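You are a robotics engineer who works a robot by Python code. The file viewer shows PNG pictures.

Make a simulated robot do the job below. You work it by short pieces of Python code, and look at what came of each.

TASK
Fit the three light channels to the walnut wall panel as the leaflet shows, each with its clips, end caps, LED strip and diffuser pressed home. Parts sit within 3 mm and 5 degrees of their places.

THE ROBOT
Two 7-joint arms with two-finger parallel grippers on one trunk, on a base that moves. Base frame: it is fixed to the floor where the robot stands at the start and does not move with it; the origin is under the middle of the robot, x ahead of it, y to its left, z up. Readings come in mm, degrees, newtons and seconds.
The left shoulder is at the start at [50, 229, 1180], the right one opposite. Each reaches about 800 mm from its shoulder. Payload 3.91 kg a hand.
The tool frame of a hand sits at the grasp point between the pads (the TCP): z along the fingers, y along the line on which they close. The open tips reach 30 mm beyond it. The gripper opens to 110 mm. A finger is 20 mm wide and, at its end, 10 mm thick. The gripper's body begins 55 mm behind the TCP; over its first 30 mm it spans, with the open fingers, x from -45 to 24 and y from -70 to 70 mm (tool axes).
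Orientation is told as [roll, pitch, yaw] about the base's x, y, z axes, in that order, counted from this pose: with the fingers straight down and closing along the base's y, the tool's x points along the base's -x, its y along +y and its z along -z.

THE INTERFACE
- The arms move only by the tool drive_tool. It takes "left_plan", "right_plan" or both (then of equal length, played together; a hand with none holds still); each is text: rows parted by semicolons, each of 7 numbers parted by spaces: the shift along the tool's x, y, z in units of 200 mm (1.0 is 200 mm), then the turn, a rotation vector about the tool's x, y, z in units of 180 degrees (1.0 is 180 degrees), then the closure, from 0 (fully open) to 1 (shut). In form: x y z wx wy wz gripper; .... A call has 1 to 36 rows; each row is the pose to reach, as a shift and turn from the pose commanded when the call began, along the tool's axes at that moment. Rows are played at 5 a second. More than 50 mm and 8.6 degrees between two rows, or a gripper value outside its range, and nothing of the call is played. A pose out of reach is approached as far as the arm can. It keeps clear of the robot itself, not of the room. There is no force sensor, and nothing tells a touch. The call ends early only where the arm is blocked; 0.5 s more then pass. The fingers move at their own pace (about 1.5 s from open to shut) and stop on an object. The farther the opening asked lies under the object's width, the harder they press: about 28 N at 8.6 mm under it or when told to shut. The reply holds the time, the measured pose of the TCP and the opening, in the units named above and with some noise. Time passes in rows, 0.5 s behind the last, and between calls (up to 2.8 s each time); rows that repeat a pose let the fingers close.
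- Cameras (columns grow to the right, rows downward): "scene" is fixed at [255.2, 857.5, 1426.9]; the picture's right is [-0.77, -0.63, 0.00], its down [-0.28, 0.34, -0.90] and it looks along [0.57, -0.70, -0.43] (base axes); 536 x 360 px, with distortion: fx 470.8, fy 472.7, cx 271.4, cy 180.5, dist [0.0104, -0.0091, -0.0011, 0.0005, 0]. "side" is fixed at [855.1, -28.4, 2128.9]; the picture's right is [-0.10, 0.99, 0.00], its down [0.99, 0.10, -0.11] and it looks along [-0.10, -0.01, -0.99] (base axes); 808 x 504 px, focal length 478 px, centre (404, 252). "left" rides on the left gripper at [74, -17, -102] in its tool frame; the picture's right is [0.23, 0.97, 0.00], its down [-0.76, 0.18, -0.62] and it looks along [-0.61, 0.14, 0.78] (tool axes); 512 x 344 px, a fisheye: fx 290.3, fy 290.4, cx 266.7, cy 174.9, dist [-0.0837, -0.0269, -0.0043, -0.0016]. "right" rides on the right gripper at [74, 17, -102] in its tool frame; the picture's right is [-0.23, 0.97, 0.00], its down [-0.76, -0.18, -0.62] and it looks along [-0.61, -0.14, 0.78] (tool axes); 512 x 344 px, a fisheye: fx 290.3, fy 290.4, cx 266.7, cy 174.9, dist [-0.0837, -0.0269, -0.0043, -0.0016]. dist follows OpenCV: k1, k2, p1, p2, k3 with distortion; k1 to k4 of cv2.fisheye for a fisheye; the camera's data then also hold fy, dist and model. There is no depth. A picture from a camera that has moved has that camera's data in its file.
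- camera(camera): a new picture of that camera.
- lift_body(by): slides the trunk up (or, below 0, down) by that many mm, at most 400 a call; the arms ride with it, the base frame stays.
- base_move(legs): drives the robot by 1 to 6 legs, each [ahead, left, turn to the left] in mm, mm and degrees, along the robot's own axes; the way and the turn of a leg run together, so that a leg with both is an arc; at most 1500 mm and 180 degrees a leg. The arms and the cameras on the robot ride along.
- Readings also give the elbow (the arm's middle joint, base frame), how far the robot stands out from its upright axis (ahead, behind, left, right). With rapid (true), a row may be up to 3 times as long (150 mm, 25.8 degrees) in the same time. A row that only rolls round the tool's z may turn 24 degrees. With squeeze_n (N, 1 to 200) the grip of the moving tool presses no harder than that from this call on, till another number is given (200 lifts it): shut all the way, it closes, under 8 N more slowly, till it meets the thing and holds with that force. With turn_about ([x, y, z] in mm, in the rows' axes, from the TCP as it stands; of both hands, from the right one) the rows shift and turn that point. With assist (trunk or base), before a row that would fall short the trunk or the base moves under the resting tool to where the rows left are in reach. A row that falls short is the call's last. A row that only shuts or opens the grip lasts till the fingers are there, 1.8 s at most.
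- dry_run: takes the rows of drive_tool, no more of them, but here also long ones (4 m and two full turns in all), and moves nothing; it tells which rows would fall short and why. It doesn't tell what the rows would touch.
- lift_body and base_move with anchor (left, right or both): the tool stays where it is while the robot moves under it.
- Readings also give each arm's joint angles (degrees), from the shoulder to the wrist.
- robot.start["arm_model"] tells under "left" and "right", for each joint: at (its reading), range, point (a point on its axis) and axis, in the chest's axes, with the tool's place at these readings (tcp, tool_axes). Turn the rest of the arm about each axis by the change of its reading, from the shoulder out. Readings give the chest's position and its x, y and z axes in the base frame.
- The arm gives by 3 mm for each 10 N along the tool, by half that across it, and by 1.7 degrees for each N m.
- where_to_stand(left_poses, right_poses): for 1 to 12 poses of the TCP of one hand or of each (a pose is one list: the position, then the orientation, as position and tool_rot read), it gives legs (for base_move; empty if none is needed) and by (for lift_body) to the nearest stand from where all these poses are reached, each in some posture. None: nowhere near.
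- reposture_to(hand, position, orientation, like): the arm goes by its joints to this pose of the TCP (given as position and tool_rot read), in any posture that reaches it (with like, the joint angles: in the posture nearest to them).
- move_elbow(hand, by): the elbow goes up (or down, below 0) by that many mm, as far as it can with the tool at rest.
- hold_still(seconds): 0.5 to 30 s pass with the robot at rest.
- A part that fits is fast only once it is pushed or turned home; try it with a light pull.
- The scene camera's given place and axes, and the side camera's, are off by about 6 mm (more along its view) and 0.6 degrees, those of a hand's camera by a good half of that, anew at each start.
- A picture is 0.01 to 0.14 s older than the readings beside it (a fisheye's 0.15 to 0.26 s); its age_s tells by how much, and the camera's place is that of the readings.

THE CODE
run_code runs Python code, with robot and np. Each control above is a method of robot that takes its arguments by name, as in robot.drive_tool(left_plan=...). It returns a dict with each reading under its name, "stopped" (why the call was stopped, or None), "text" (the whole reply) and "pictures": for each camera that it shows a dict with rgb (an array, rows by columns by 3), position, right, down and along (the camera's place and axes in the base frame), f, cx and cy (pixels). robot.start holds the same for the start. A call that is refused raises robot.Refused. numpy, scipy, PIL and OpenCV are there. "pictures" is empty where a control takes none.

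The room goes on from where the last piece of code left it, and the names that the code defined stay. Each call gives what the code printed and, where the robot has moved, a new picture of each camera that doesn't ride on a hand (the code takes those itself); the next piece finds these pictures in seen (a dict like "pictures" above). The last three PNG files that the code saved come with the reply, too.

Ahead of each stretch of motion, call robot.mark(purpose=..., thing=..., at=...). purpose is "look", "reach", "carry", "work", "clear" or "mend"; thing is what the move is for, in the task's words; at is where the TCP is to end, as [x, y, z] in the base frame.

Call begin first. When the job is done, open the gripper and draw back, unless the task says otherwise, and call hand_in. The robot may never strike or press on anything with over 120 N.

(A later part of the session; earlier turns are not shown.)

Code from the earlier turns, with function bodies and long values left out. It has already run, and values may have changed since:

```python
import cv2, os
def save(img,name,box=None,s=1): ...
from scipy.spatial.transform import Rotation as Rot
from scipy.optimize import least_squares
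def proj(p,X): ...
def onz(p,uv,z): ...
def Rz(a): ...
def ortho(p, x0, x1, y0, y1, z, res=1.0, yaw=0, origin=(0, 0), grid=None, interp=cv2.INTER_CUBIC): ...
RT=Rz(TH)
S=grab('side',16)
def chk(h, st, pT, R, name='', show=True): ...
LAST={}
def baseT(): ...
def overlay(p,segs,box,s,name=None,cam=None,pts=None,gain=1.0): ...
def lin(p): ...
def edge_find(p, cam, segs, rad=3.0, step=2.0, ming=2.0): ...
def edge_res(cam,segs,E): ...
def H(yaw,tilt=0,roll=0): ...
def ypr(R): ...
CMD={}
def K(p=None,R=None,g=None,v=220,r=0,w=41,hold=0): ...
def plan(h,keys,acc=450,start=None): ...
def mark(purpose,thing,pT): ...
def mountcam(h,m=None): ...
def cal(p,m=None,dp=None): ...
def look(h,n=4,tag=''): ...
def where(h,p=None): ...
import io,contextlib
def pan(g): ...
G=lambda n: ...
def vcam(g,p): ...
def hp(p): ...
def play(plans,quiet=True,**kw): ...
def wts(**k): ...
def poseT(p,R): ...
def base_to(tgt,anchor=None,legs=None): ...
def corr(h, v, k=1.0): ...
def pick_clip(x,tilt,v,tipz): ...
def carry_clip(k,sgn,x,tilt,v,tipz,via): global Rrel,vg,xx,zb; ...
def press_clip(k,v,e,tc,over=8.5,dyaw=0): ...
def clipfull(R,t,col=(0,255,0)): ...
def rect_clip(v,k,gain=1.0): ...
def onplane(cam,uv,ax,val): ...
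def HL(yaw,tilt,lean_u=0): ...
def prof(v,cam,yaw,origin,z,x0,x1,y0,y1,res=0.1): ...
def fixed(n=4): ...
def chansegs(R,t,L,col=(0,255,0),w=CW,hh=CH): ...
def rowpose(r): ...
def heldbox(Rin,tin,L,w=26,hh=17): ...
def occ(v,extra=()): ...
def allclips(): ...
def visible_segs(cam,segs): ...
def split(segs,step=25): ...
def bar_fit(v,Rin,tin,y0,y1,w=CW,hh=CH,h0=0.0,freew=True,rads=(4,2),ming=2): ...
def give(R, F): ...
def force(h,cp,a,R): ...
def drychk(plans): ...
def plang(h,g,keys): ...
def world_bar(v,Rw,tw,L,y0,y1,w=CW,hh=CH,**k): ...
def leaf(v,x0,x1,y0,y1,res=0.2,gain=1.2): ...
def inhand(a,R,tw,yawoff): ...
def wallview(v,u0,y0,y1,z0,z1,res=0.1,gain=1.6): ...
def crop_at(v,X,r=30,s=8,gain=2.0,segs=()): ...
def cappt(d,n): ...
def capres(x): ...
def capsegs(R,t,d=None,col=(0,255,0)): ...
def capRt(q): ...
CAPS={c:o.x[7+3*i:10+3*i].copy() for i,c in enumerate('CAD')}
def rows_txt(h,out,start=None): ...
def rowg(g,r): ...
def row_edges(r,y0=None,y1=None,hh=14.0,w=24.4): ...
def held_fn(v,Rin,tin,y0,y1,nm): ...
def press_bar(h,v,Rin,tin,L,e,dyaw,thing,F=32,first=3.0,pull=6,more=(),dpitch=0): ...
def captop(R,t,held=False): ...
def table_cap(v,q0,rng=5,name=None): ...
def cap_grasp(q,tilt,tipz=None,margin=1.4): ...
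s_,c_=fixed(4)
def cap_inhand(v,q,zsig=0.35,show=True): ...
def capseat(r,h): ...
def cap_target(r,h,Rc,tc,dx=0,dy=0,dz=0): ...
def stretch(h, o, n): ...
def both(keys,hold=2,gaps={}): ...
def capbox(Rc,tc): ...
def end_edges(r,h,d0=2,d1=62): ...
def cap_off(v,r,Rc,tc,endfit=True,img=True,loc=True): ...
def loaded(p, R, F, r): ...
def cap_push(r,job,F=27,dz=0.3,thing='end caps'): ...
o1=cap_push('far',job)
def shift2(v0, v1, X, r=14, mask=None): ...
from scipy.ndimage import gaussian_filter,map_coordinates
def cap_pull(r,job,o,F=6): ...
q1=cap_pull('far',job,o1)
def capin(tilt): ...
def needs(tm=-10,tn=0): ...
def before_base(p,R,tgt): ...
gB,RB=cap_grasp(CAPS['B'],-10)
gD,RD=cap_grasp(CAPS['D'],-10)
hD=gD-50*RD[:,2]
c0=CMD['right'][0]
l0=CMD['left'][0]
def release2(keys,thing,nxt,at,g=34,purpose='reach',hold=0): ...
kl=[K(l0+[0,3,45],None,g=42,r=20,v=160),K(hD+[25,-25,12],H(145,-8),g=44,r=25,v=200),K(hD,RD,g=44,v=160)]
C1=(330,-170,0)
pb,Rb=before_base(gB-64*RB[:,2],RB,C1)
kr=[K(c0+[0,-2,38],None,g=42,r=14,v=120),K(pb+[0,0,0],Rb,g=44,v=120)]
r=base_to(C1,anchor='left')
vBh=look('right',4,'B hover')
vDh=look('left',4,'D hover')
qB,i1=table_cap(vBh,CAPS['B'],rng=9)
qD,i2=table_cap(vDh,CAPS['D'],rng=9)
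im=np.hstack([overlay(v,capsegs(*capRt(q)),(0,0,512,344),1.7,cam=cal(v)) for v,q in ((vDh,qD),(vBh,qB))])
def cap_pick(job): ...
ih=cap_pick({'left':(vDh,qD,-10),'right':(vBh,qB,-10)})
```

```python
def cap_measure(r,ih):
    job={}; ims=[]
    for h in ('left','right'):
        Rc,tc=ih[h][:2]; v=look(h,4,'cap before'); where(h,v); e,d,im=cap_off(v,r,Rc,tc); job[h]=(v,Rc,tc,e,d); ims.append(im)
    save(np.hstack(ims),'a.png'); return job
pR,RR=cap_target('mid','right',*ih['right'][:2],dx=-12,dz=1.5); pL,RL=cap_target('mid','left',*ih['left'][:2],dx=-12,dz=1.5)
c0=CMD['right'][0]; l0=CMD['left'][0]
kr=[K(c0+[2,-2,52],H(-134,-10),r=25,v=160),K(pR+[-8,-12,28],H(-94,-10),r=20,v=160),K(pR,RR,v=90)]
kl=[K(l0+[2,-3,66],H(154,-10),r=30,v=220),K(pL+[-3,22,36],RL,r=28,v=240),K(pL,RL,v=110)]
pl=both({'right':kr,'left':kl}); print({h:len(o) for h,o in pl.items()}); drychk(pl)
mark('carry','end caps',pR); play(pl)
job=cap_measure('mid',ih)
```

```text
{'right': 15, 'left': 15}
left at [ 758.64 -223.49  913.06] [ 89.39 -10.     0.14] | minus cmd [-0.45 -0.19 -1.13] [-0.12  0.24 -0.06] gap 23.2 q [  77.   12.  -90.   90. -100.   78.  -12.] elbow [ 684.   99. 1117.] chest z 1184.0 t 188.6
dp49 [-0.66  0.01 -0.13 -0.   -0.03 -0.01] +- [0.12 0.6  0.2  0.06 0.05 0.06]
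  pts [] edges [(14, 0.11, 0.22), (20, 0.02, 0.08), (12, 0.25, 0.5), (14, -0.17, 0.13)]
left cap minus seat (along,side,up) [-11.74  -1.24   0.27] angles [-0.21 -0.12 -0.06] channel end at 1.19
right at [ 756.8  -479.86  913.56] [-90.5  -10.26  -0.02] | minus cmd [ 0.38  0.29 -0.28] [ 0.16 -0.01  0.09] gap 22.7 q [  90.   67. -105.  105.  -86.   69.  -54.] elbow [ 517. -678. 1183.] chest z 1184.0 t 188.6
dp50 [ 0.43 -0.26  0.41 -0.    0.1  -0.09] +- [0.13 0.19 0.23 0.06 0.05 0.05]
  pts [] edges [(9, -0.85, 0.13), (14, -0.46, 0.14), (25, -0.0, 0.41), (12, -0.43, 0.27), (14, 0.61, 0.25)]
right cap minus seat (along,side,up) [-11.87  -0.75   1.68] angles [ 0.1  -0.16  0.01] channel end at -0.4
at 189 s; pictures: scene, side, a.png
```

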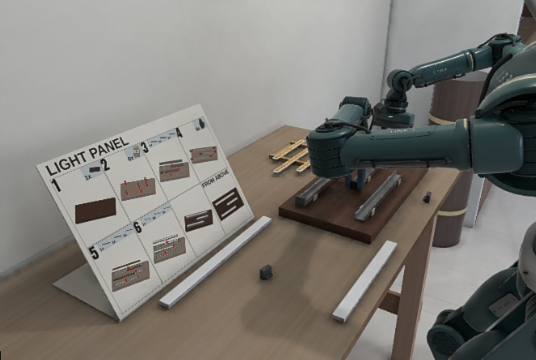

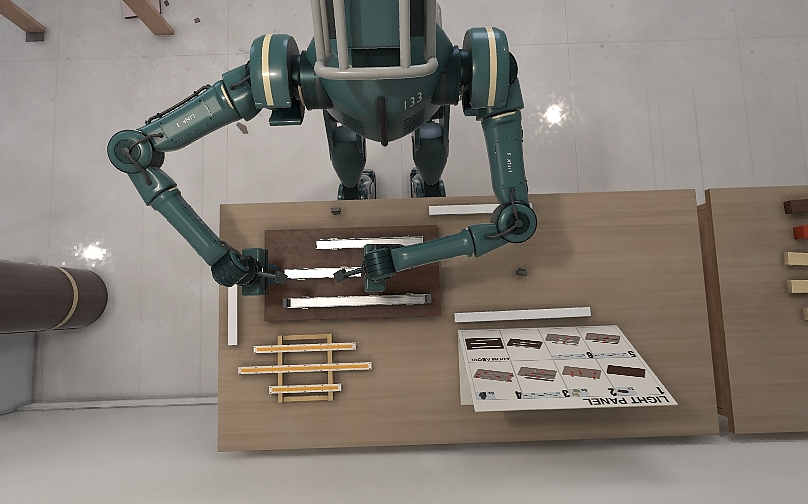

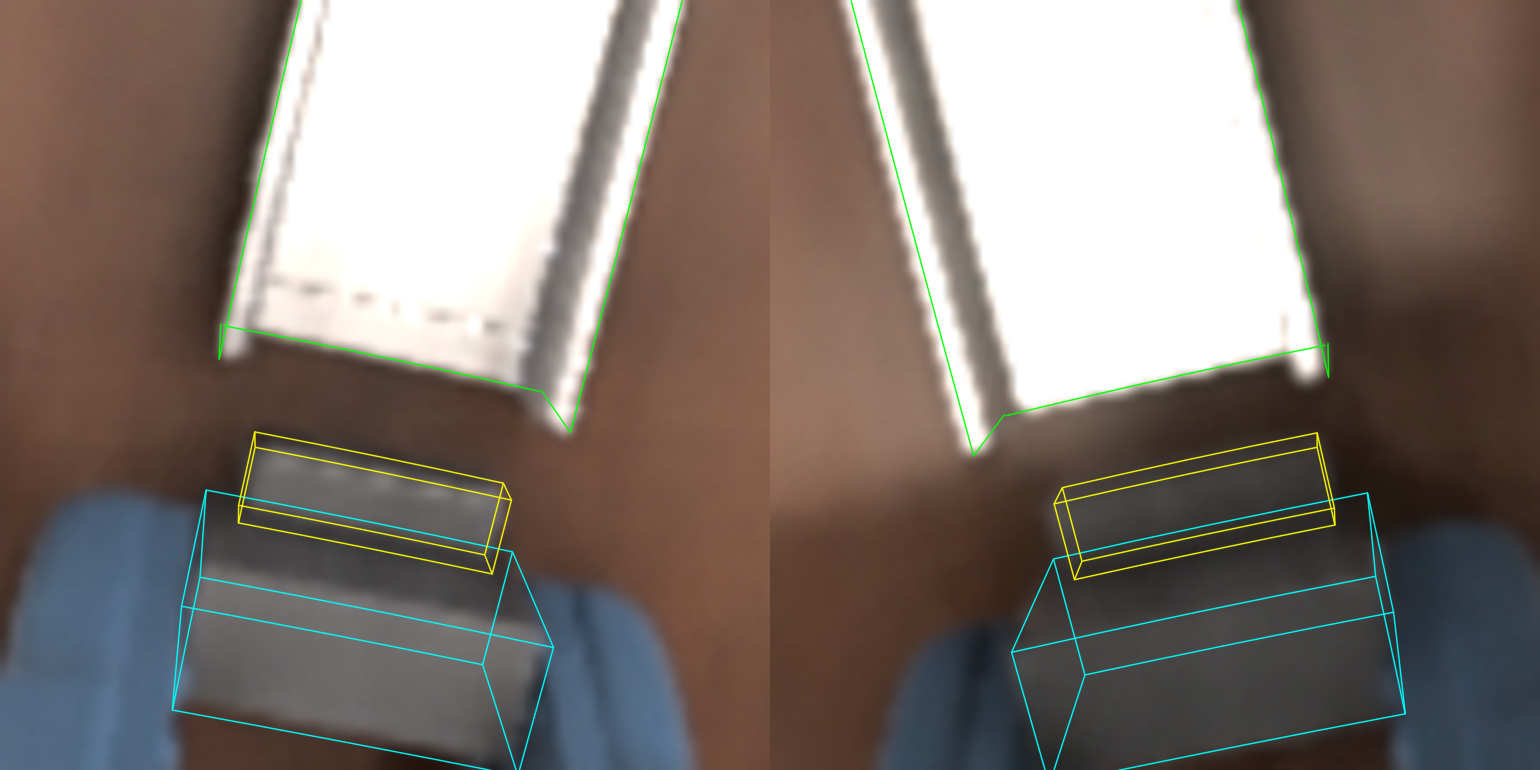

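```python
def inhand_cmp(h,vg,v,Rc,tc):
    cam=mountcam(h); c=np.round(proj(cam,tc+Rc@[0,0,11])[0]).astype(int); box=(c[0]-40,c[1]-40,c[0]+40,c[1]+40)
    return np.vstack([overlay(x,[],box,8,gain=1.8) for x in (vg,v)])
ims=[inhand_cmp(h,ih[h][2],job[h][0],*ih[h][:2]) for h in ('left','right')]
for im in ims:
    for y in range(0,im.shape[0],80): cv2.line(im,(300,y),(340,y),(0,255,0),1)
save(np.hstack(ims),'a.png')
for h in ('left','right'):
    cam=mountcam(h); Rc,tc=ih[h][:2]
    for v in (ih[h][2],job[h][0]):
        P=lambda *p:Rc@np.array(p,float)+tc
        sg=captop(Rc,tc,held=True)+[(P(5.8,-7,2.6),P(5.8,7,2.6))]; E=edge_find(v,cam,sg,3.5,1.5,1.0); r=edge_res(cam,sg,E)
        print(h,[(round(float(np.median([a_ for a_,e in zip(r,E) if e[0]==i] or [np.nan])),2),sum(e[0]==i for e in E)) for i in range(3)],v['gap'])
```

```text
left [(-0.42, 27), (0.28, 26), (-0.64, 18)] 23.2
left [(-2.1, 27), (-1.44, 26), (1.69, 18)] 23.2
right [(-0.1, 13), (0.06, 27), (-0.51, 17)] 22.7
right [(-0.75, 28), (0.57, 27), (-0.13, 17)] 22.7
at 189 s; pictures: a.png
```

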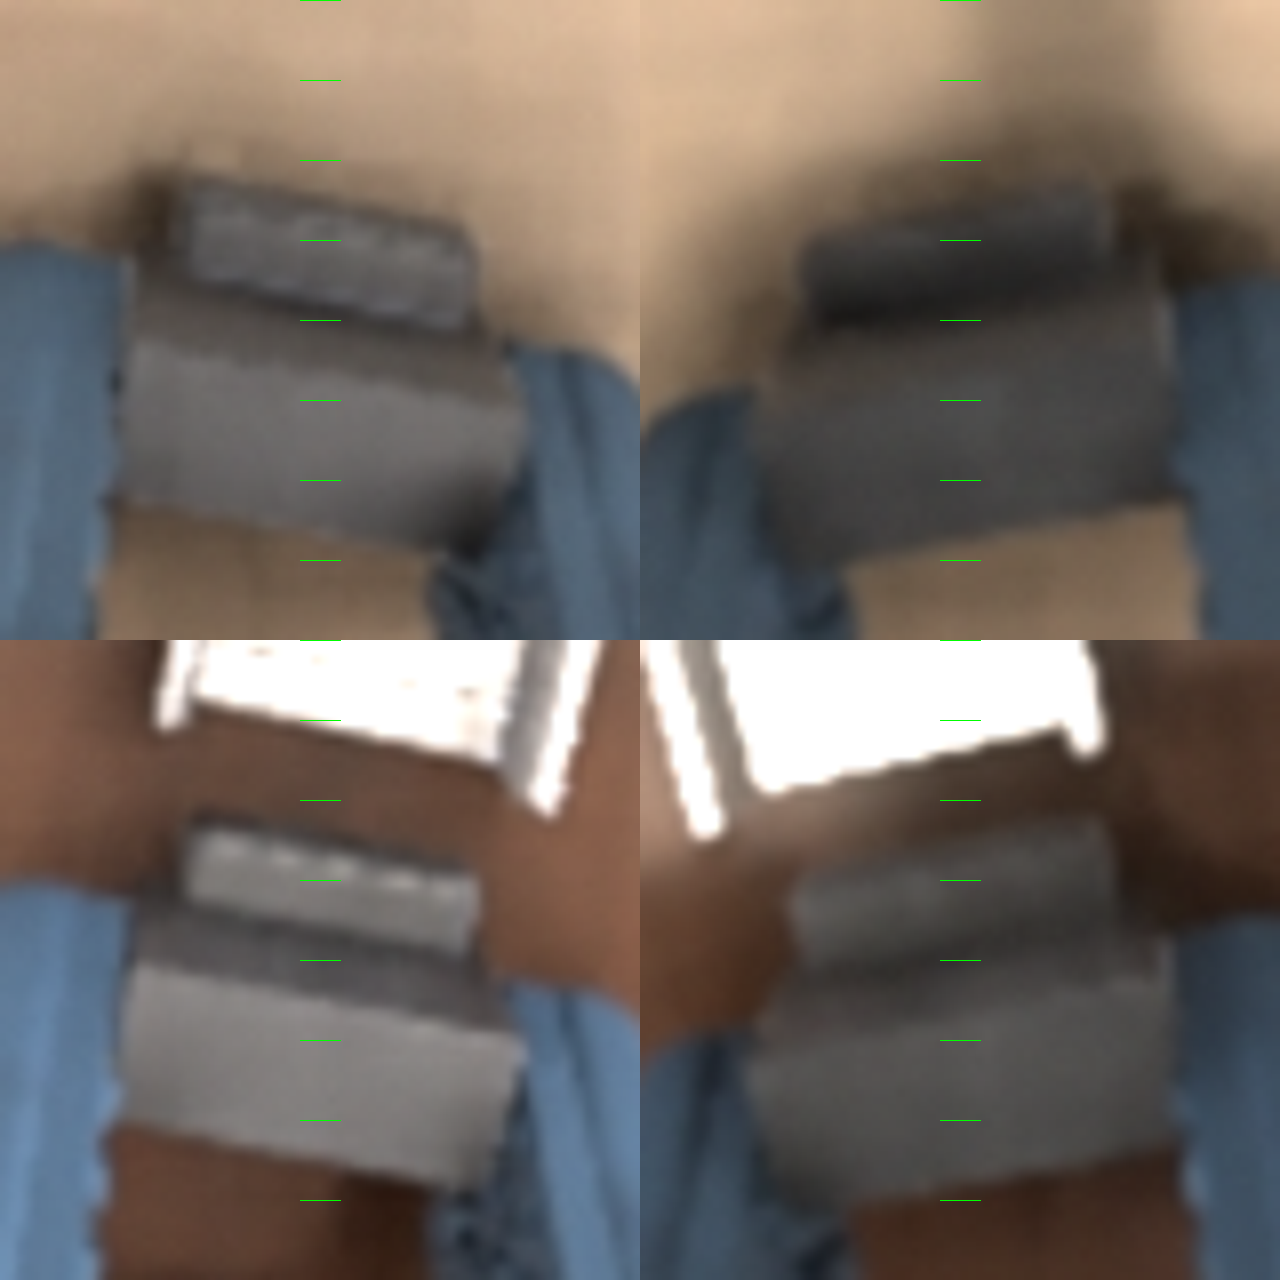

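```python
Rc,tc=ih['left'][:2]; Q=Rot.from_euler('y',2.8,degrees=True).as_matrix(); piv=np.array([-4,0,8.5])
Rc2=Rc@Q; tc2=tc+Rc@piv-Rc2@piv
cam=mountcam('left'); v=job['left'][0]; sg=captop(Rc2,tc2,held=True); E=edge_find(v,cam,sg,3,1.5,1.0); r=edge_res(cam,sg,E); print([round(float(np.median([a_ for a_,e in zip(r,E) if e[0]==i])),2) for i in range(2)])
job['left']=(v,Rc2,tc2,job['left'][3],1.3); job['right']=job['right'][:4]+(-0.1,)
print(cap_target('mid','left',Rc2,tc2)[0],ypr(cap_target('mid','left',Rc2,tc2)[1]))
o2=cap_push('mid',job,dz=1.0)
```

```text
[-0.62, -0.32]
[ 758.97 -234.09  912.07] [ 89.41 -12.68  -0.11]
dp51 [-0.99  0.01  0.61 -0.01 -0.02 -0.01] +- [0.13 0.6  0.2  0.06 0.05 0.06]
  pts [] edges [(14, 0.16, 0.2), (21, -0.04, 0.11), (13, 0.16, 0.44), (12, -0.22, 0.14)]
left cap minus seat (along,side,up) [-5.36  0.35  0.17] angles [0.05 0.48 0.24] channel end at 0
   along minus end -6.66 force [69.17 -1.67  6.7 ] gap 23.2
dp52 [ 0.82 -0.16  0.54  0.    0.11 -0.01] +- [0.13 0.21 0.21 0.06 0.05 0.05]
  pts [] edges [(11, -0.51, 0.12), (15, -0.42, 0.05), (23, -0.01, 0.14), (13, -0.24, 0.2), (11, 0.71, 0.29)]
right cap minus seat (along,side,up) [-0.42  0.17  1.61] angles [-0.24 -0.02 -0.11] channel end at 0
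   along minus end -0.32 force [28.83 -2.25 -1.87] gap 22.7
at 190 s; pictures: scene, side, a.png
```

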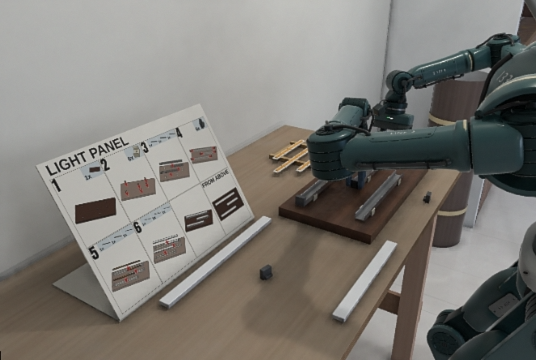

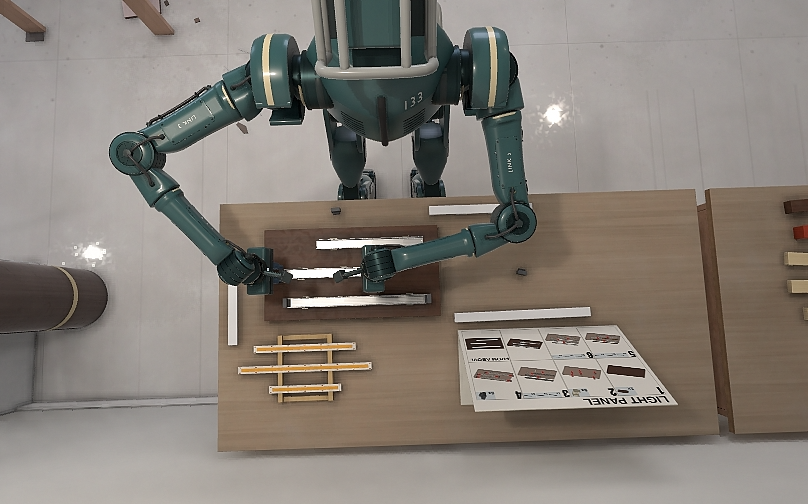

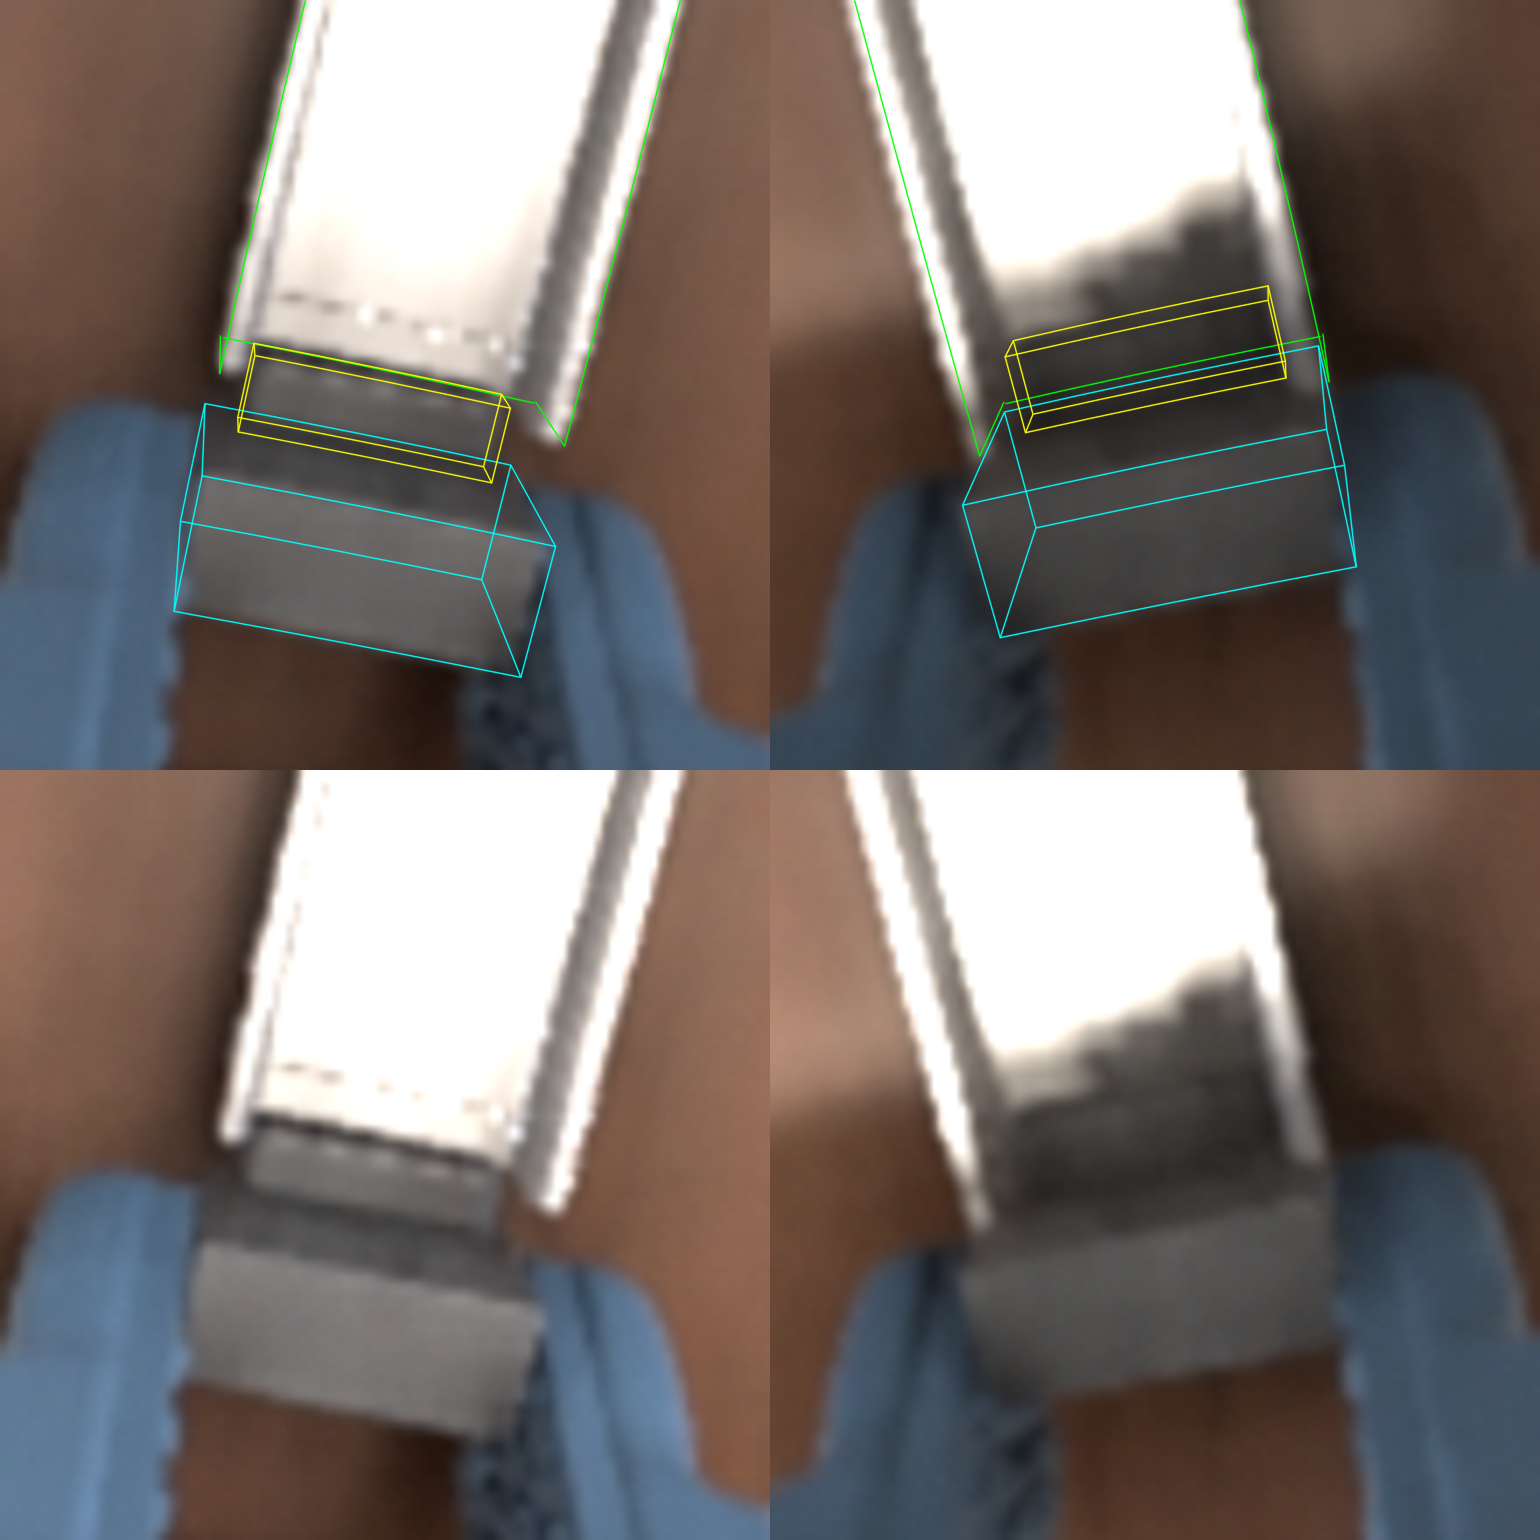

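```python
vp,e2,cp,cR=o2['left']; pl_,Rl_=cap_target('mid','left',Rc2,tc2,dx=-7.0,dz=2.4)
vpr,e2r,cpr,cRr=o2['right']; a,R=hp(vpr); Rw,tw=capseat('mid','right'); _,Rn=cap_target('mid','right',*ih['right'][:2]); pr_=a+R@ih['right'][1]-Rn@ih['right'][1]
mark('mend','end caps',pl_)
pl=both({'left':[K(cp(pl_-[0,0,1.4]),cR(Rl_),v=30,r=0.7),K(cp(pl_),None,v=15)],'right':[K(cpr(pr_),cRr(Rn),v=15)]}); play(pl)
v=look('left',4,'D backed'); where('left',v); e,d,im=cap_off(v,'mid',Rc2,tc2,endfit=False)
vr=look('right',4,'B eased'); er,_,im2=cap_off(vr,'mid',*ih['right'][:2],endfit=False); print(Rw.T@force('right',cpr,*hp(vr)))
save(np.hstack([im,im2]),'a.png')
save(inhand_cmp('left',job['left'][0],v,Rc2,tc2),'b.png')
s2=fixed(4)[0]
save(np.hstack([ortho(dict(cal(x),flt=x['flt']),620,900,-530,-20,875,0.7,grid=50) for x in (s_,s2)]),'c.png')
```

```text
left at [ 760.19 -226.05  915.89] [ 89.33 -12.71  -0.33] | minus cmd [0.05 0.86 0.15] [-0.15 -0.01 -0.09] gap 23.2 q [  77.   13.  -89.   91. -101.   76.  -12.] elbow [ 680.  105. 1116.] chest z 1184.0 t 191.2
dp53 [-1.72  0.02 -0.2  -0.01 -0.01 -0.01] +- [0.12 0.6  0.2  0.06 0.05 0.06]
  pts [] edges [(14, 0.01, 0.29), (22, 0.01, 0.11), (13, 0.15, 0.36), (14, -0.22, 0.13)]
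left cap minus seat (along,side,up) [-8.03 -0.46  3.63] angles [ 0.23 -0.04 -0.04] channel end at 0
dp54 [ 0.6   0.21  0.07  0.01  0.06 -0.05] +- [0.13 0.21 0.21 0.06 0.05 0.05]
  pts [] edges [(11, -0.41, 0.09), (15, -0.38, 0.04), (23, 0.03, 0.32), (13, -0.09, 0.18), (11, 0.55, 0.26)]
right cap minus seat (along,side,up) [-0.46  0.08  1.6 ] angles [-0.26  0.    0.11] channel end at 0
[ 0.22 -0.17  0.05]
at 191 s; pictures: scene, side, a.png, b.png, c.png
```

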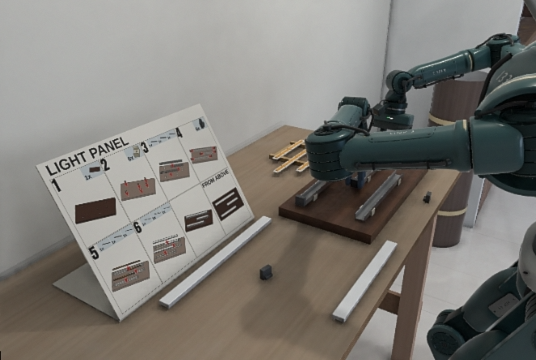

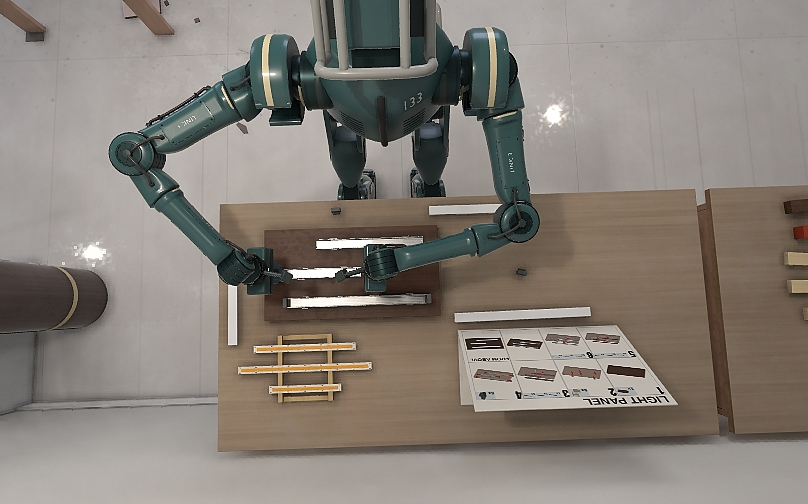

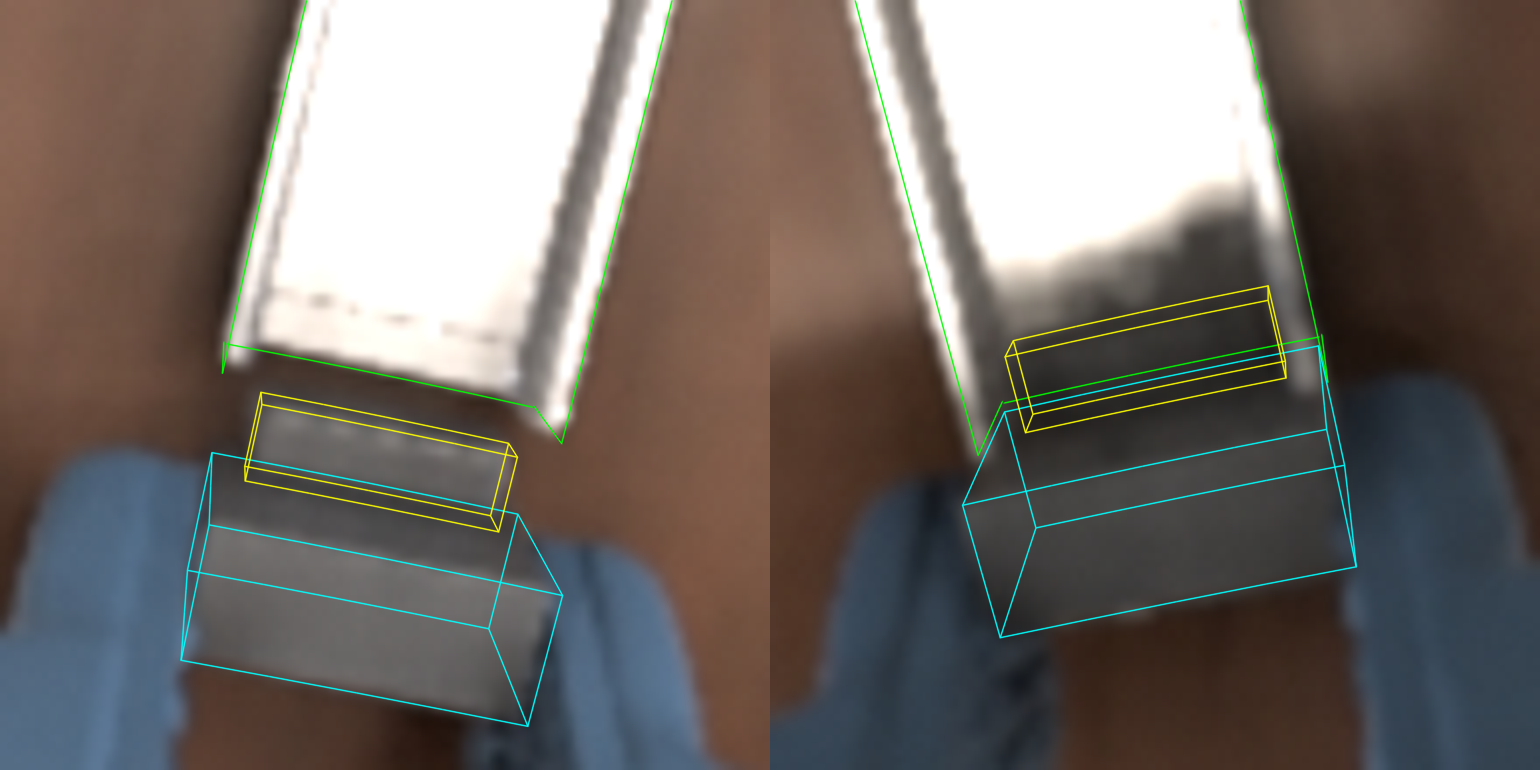

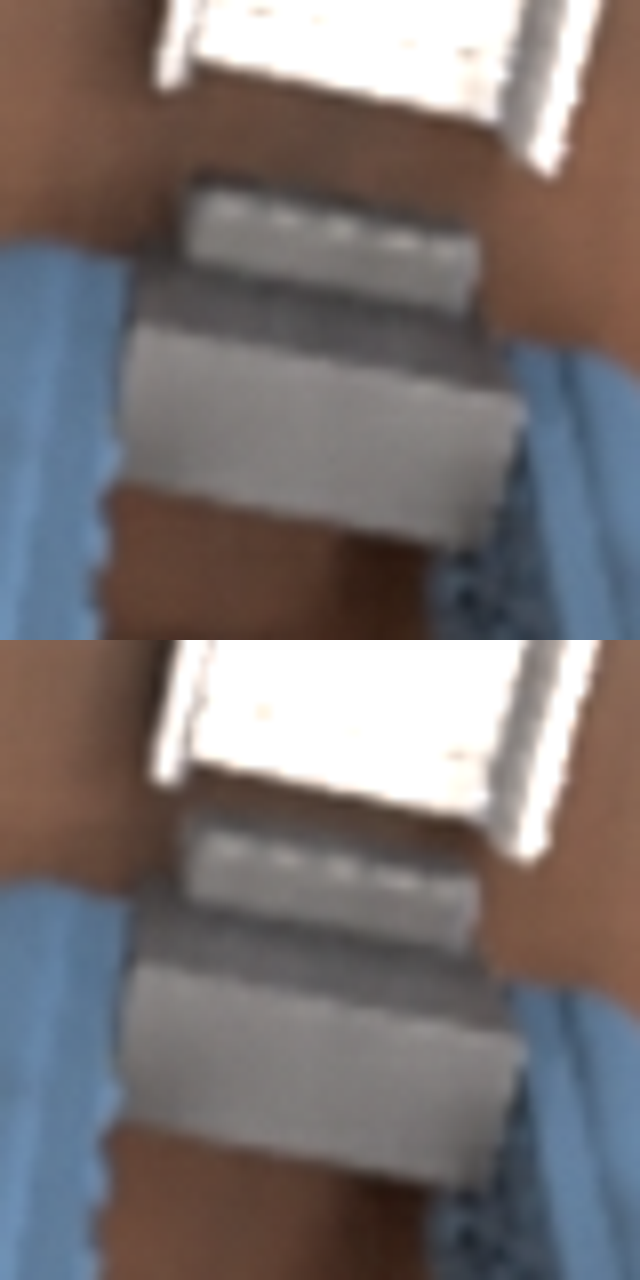

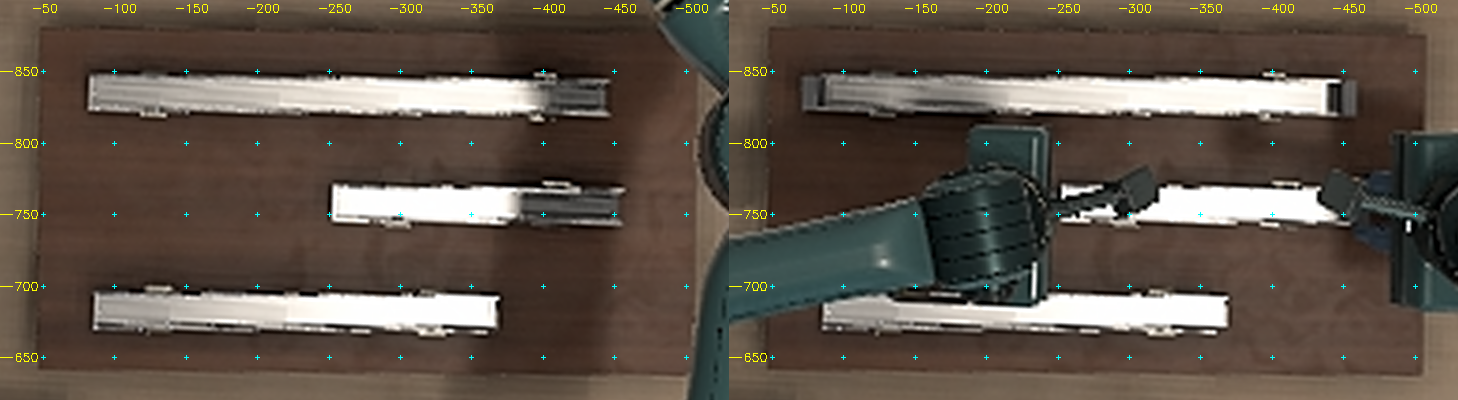

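```python
def panel_shift(s0,s1):
    Rp_,tp_=pan(G); cam=cal(s0); out=[]
    for nm,X in (('near-left',(-120,230)),('far-left',(120,230)),('near-right',(-120,-230)),('far-right',(120,-230)),('leaflet',None)):
        P=np.array([925,-5,852.]) if X is None else np.array([tp_[0],tp_[1],875])+Rp_@[X[0],X[1],0]
        d=shift2(s0,s1,P,9); c=proj(cam,P)[0]; out.append((nm,(onz(cam,c+d,P[2])[0]-P)[:2].round(2).tolist()))
    print(out)
print(pan(G)[1]); panel_shift(s_,s2)
S0=dict(S); S0['name']='side'; panel_shift(S0,s2)
save(np.hstack([overlay(x,[],(255,220,450,330),4,gain=1.5) for x in (S0,s2)]),'a.png')
```

```text
[ 758.47 -276.    875.06]
[('near-left', [0.0, 0.0]), ('far-left', [-0.0, -0.0]), ('near-right', [0.0, -0.0]), ('far-right', [0.19, 0.08]), ('leaflet', [-0.0, 0.0])]
[('near-left', [0.0, 0.0]), ('far-left', [0.0, 0.0]), ('near-right', [0.0, -0.0]), ('far-right', [0.13, 0.12]), ('leaflet', [-0.01, 0.0])]
at 191 s; pictures: a.png
```

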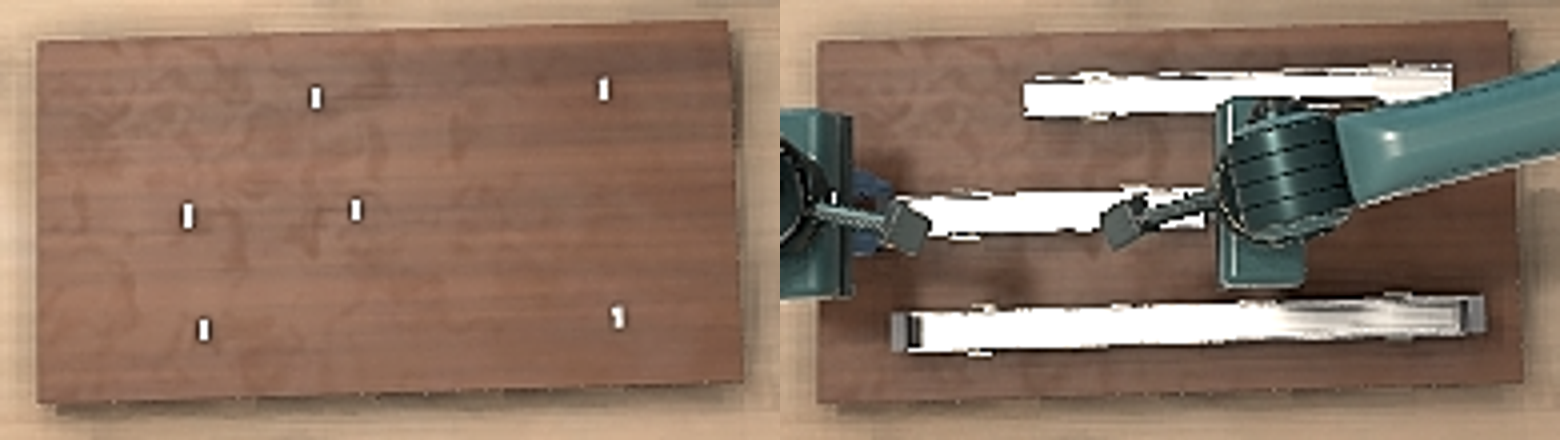

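```python
def shift2(v0,v1,X,r=14,c=None):
    cam=vcam(G,v0) if 'dpn' in v0 else cal(v0); c=proj(cam,X)[0] if c is None else c; yy,xx=np.mgrid[-r:r+1,-r:r+1]
    a=gaussian_filter(np.log(lin(v0).astype(float).mean(2)+8),0.7); b=gaussian_filter(np.log(lin(v1).astype(float).mean(2)+8),0.7)
    from scipy.ndimage import spline_filter
    a=spline_filter(a); b=spline_filter(b)
    def smp(im,d): A=map_coordinates(im,[yy+c[1]+d[1],xx+c[0]+d[0]],order=3,mode='nearest',prefilter=False); return A-A.mean()
    return least_squares(lambda d:np.r_[(smp(b,d/2)-smp(a,-d/2)).ravel(),d*0.01],[0.05,0.05],loss='soft_l1',f_scale=0.05,diff_step=None).x
panel_shift(s_,s2); panel_shift(S0,s2)
def pull_report(r,h,vp,vq,dend):
    Rw,tw=capseat(r,h); P=lambda *p:tw+Rw@np.array(p,float); cam=vcam(G,vp); d=(proj(cam,P(1,0,14))-proj(cam,P(0,0,14)))[0]
    sc=shift2(vp,vq,P(-4,0,22),12); sw=[shift2(vp,vq,P(dend+1.5,s*11.3,14),6) for s in (1,-1)]; sk=[shift2(vp,vq,P(36,s*14.5,12),9) for s in (1,-1)]
    mm=lambda s:round(float(s@d/(d@d)),2); print(h,'seen to move along (mm): cap',mm(sc),'wall ends',[mm(s) for s in sw],'clip',[mm(s) for s in sk])
for h,d in (('left',-0.5),('right',-1.4)): pull_report('far',h,o1[h][0],q1[h],d)
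```

```text
[('near-left', [-0.07, 0.46]), ('far-left', [-1.44, 0.12]), ('near-right', [-54.05, 22.3]), ('far-right', [18.04, -24.95]), ('leaflet', [0.04, 0.02])]
[('near-left', [-0.18, 0.3]), ('far-left', [-1.21, -0.77]), ('near-right', [-0.23, 0.41]), ('far-right', [-0.92, -0.48]), ('leaflet', [0.02, 0.08])]
left seen to move along (mm): cap -0.02 wall ends [-0.03, -0.06] clip [-0.05, -0.01]
right seen to move along (mm): cap 0.03 wall ends [0.17, 0.15] clip [-0.1, -0.27]
at 191 s; pictures: none, as the robot has not moved
```

```python
def cap_push(r,job,F=26,dz0=2.7,dz=1.7,thing='end caps',inside=()):
    keys={}; info={}
    for h,(v,Rc,tc,e,dend) in job.items():
        cp,cR=corr(h,v); Rw,tw=capseat(r,h)
        p1,R=cap_target(r,h,Rc,tc,dx=dend-6.8,dz=dz0); p15,_=cap_target(r,h,Rc,tc,dx=dend-3,dz=dz0-0.3); p2,_=cap_target(r,h,Rc,tc,dx=dend,dz=dz)
        if h in inside: p2,_=cap_target(r,h,Rc,tc,*e)
        p3,R3=loaded(p2,R,F*Rw[:,0],R@(tc+Rc@[0,0,6]))
        keys[h]=([K(cp(p2),cR(R),v=18)] if h in inside else [K(cp(p1),cR(R),v=18,r=1.0),K(cp(p15),None,v=15,r=1),K(cp(p2),None,v=15)],[K(cp(p3),cR(R3),v=15)]); info[h]=(cp,cR,p2,R,Rw)
    pl=both({h:k[0] for h,k in keys.items()},hold=0)
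    pl2={h:plan(h,k[1],start=pl[h][-1][:2]) for h,k in keys.items()}; n=max(len(o) for o in pl2.values())
    pl={h:pl[h]+pl2[h]+[pl2[h][-1]]*(n-len(pl2[h])+2) for h in pl}
    drychk(pl); mark('work',thing,list(info.values())[0][2]); play(pl)
    out={}; ims=[]
    for h,(v,Rc,tc,e,dend) in job.items():
        vp=look(h,4,'cap pushed'); e2,_,im=cap_off(vp,r,Rc,tc,endfit=False); cp,cR,p2,R,Rw=info[h]
        print('   along minus end',round(e2[0]-dend,2),'force',Rw.T@force(h,cp,*hp(vp)),'gap',vp['gap']); out[h]=(vp,e2,cp,cR)
        with contextlib.redirect_stdout(io.StringIO()): ims.append(np.vstack([im,crop_at(vp,capseat(r,h)[1]+[0,0,7],r=55,s=7,gain=1.4)]))
    save(np.hstack(ims),'a.png'); return out
Rw,tw=capseat('mid','left'); cam=vcam(G,v); sg=lambda d:[(tw+Rw@[d,-8,0.7],tw+Rw@[d,8,0.7])]
E=edge_find(v,cam,sg(0.5),3,1.5,2); dend=least_squares(lambda x:edge_res(cam,sg(x[0]),E),[0.],loss='soft_l1',f_scale=0.3).x[0]; print(dend)
job2={'left':(v,Rc2,tc2,e,dend+0.1),'right':(vr,*ih['right'][:2],er,er[0])}
o3=cap_push('mid',job2,dz0=3.0,dz=2.0,inside=('right',))
```

```text
0.5573359304830275
dp55 [-0.73  0.01 -0.04 -0.01 -0.03 -0.01] +- [0.14 0.6  0.2  0.06 0.05 0.06]
  pts [] edges [(15, 0.12, 0.19), (22, 0.04, 0.09), (13, 0.18, 0.37), (10, -0.29, 0.1)]
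left cap minus seat (along,side,up) [0.3  0.1  3.67] angles [-0.01  0.27  0.  ] channel end at 0
   along minus end -0.35 force [26.12 -0.67 -6.01] gap 23.2
dp56 [ 1.11  0.01 -0.07  0.01 -0.02 -0.04] +- [0.13 0.21 0.21 0.06 0.05 0.05]
  pts [] edges [(11, -0.04, 0.08), (15, -0.28, 0.11), (23, 0.01, 0.29), (13, 0.26, 0.15), (11, 0.25, 0.29)]
right cap minus seat (along,side,up) [-0.51  0.05  1.46] angles [-0.15 -0.11 -0.19] channel end at 0
   along minus end -0.05 force [26.88 -0.76  0.69] gap 22.7
at 193 s; pictures: scene, side, a.png
```

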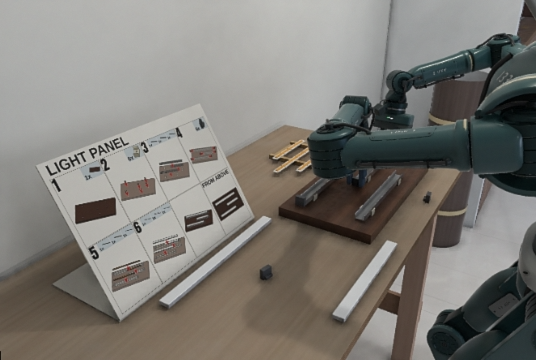

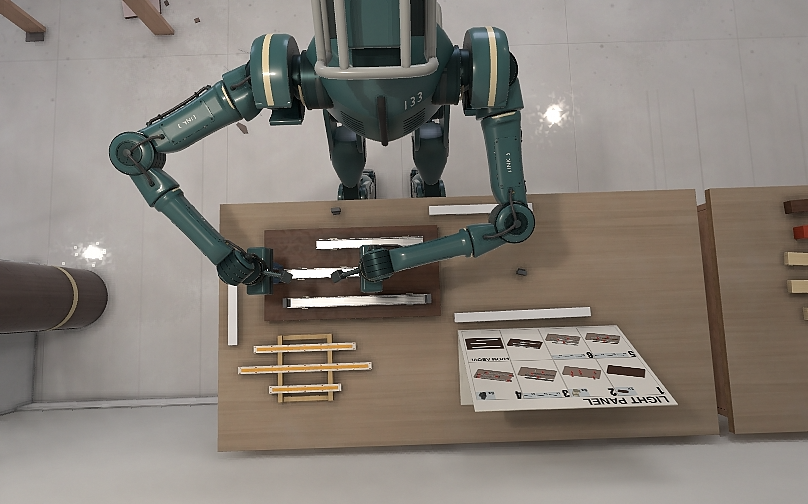

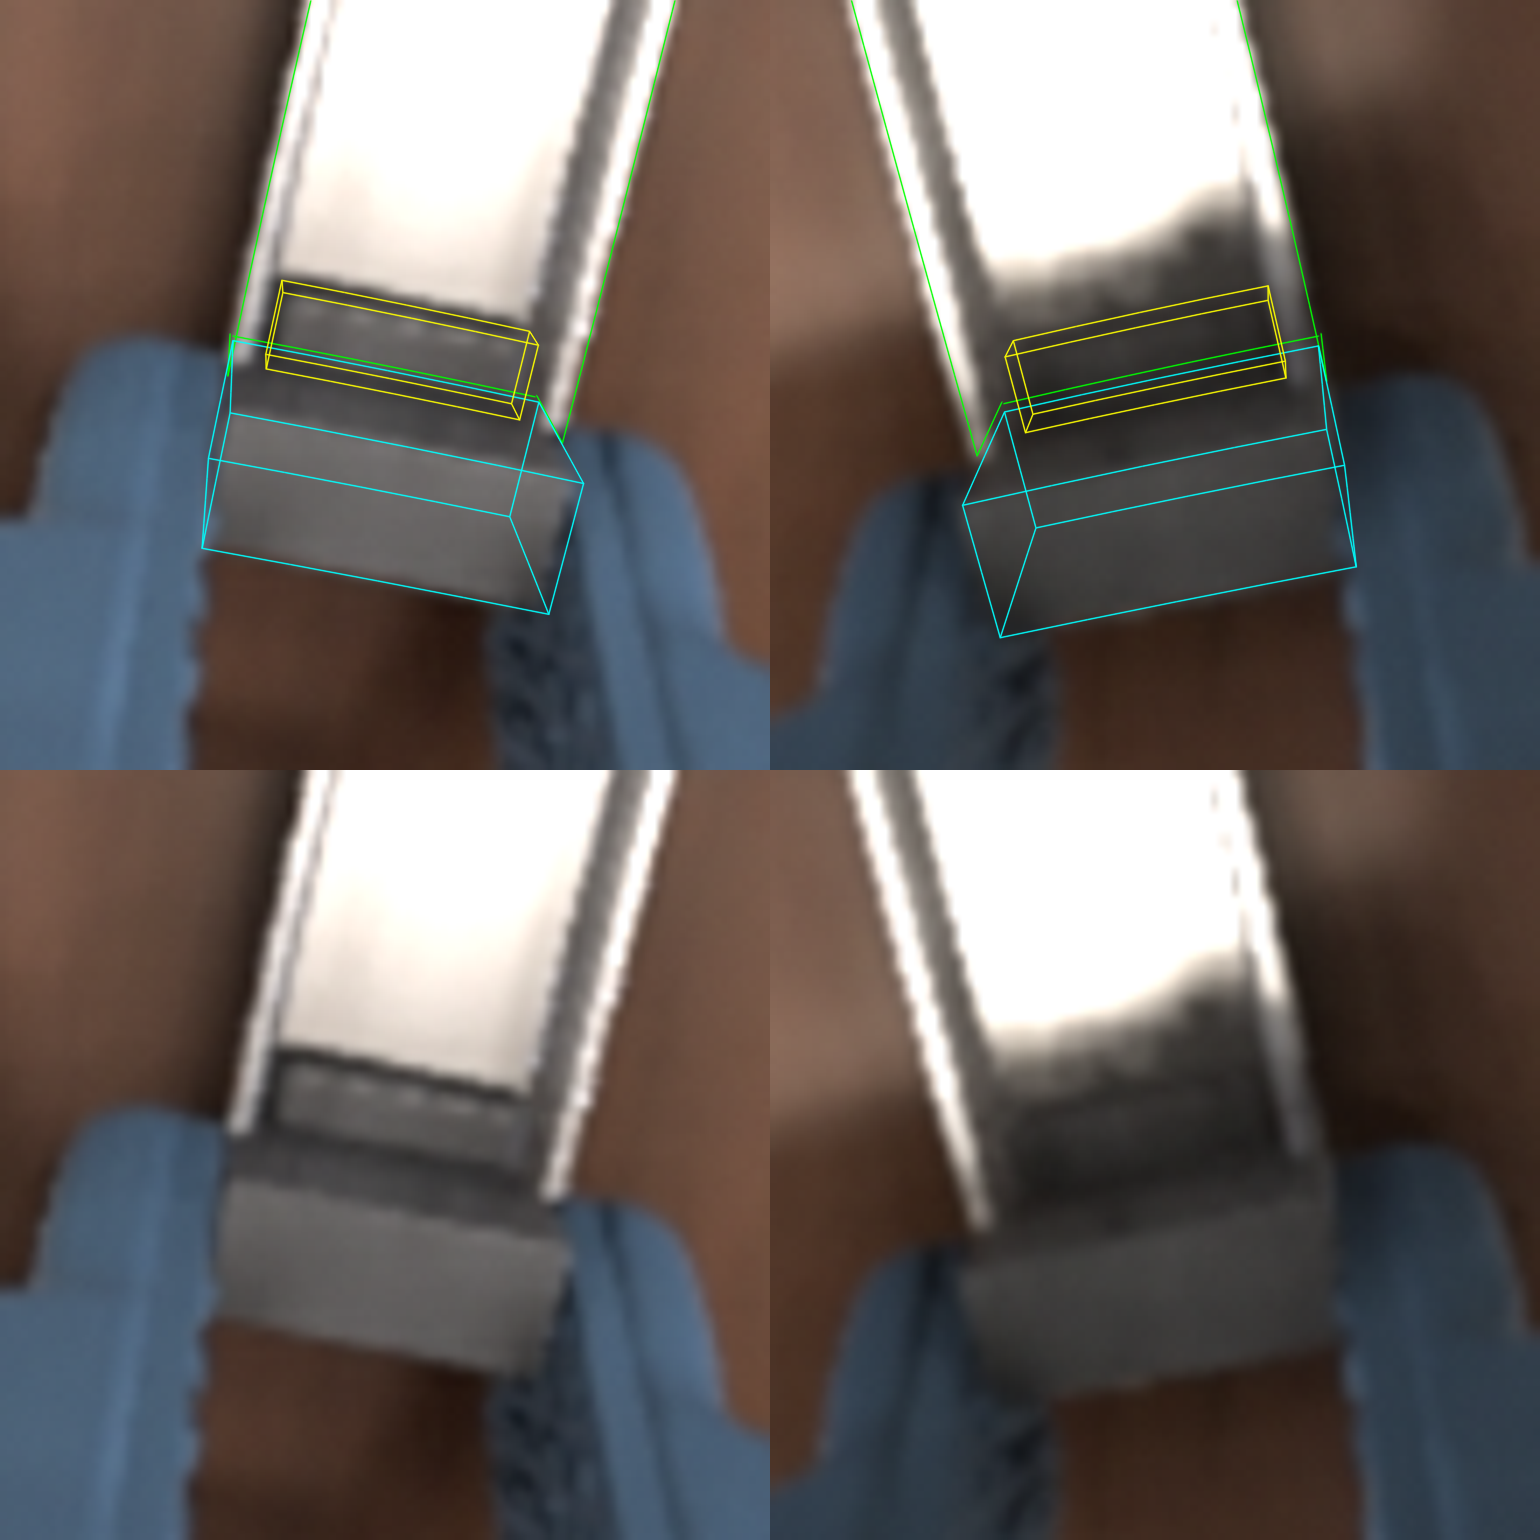

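```python
q3=cap_pull('mid',job2,o3)
```

```text
dp57 [-0.8   0.01 -0.01 -0.01 -0.04 -0.01] +- [0.14 0.6  0.2  0.06 0.05 0.06]
  pts [] edges [(15, 0.13, 0.23), (22, 0.02, 0.1), (13, 0.21, 0.33), (10, -0.31, 0.11)]
left cap minus seat (along,side,up) [0.67 0.1  3.71] angles [-0.09  0.19 -0.05] channel end at 0
   seen to move along (mm): cap 0.03 wall ends [-0.0, 0.02] clip [-0.09, 0.04] | hand [0.37 0.01 0.04] force [-10.18  -0.46  -0.78]
dp58 [ 0.59  0.2   0.12  0.01  0.09 -0.02] +- [0.13 0.21 0.21 0.06 0.05 0.05]
  pts [] edges [(11, -0.5, 0.06), (15, -0.38, 0.05), (23, 0.02, 0.18), (14, -0.19, 0.18), (11, 0.64, 0.3)]
right cap minus seat (along,side,up) [-0.38  0.12  1.69] angles [-0.07  0.13  0.03] channel end at 0
   seen to move along (mm): cap -0.14 wall ends [0.26, -0.61] clip [-0.07, -0.04] | hand [0.13 0.07 0.24] force [-8.49 -0.68 -1.14]
at 194 s; pictures: scene, side, a.png
```

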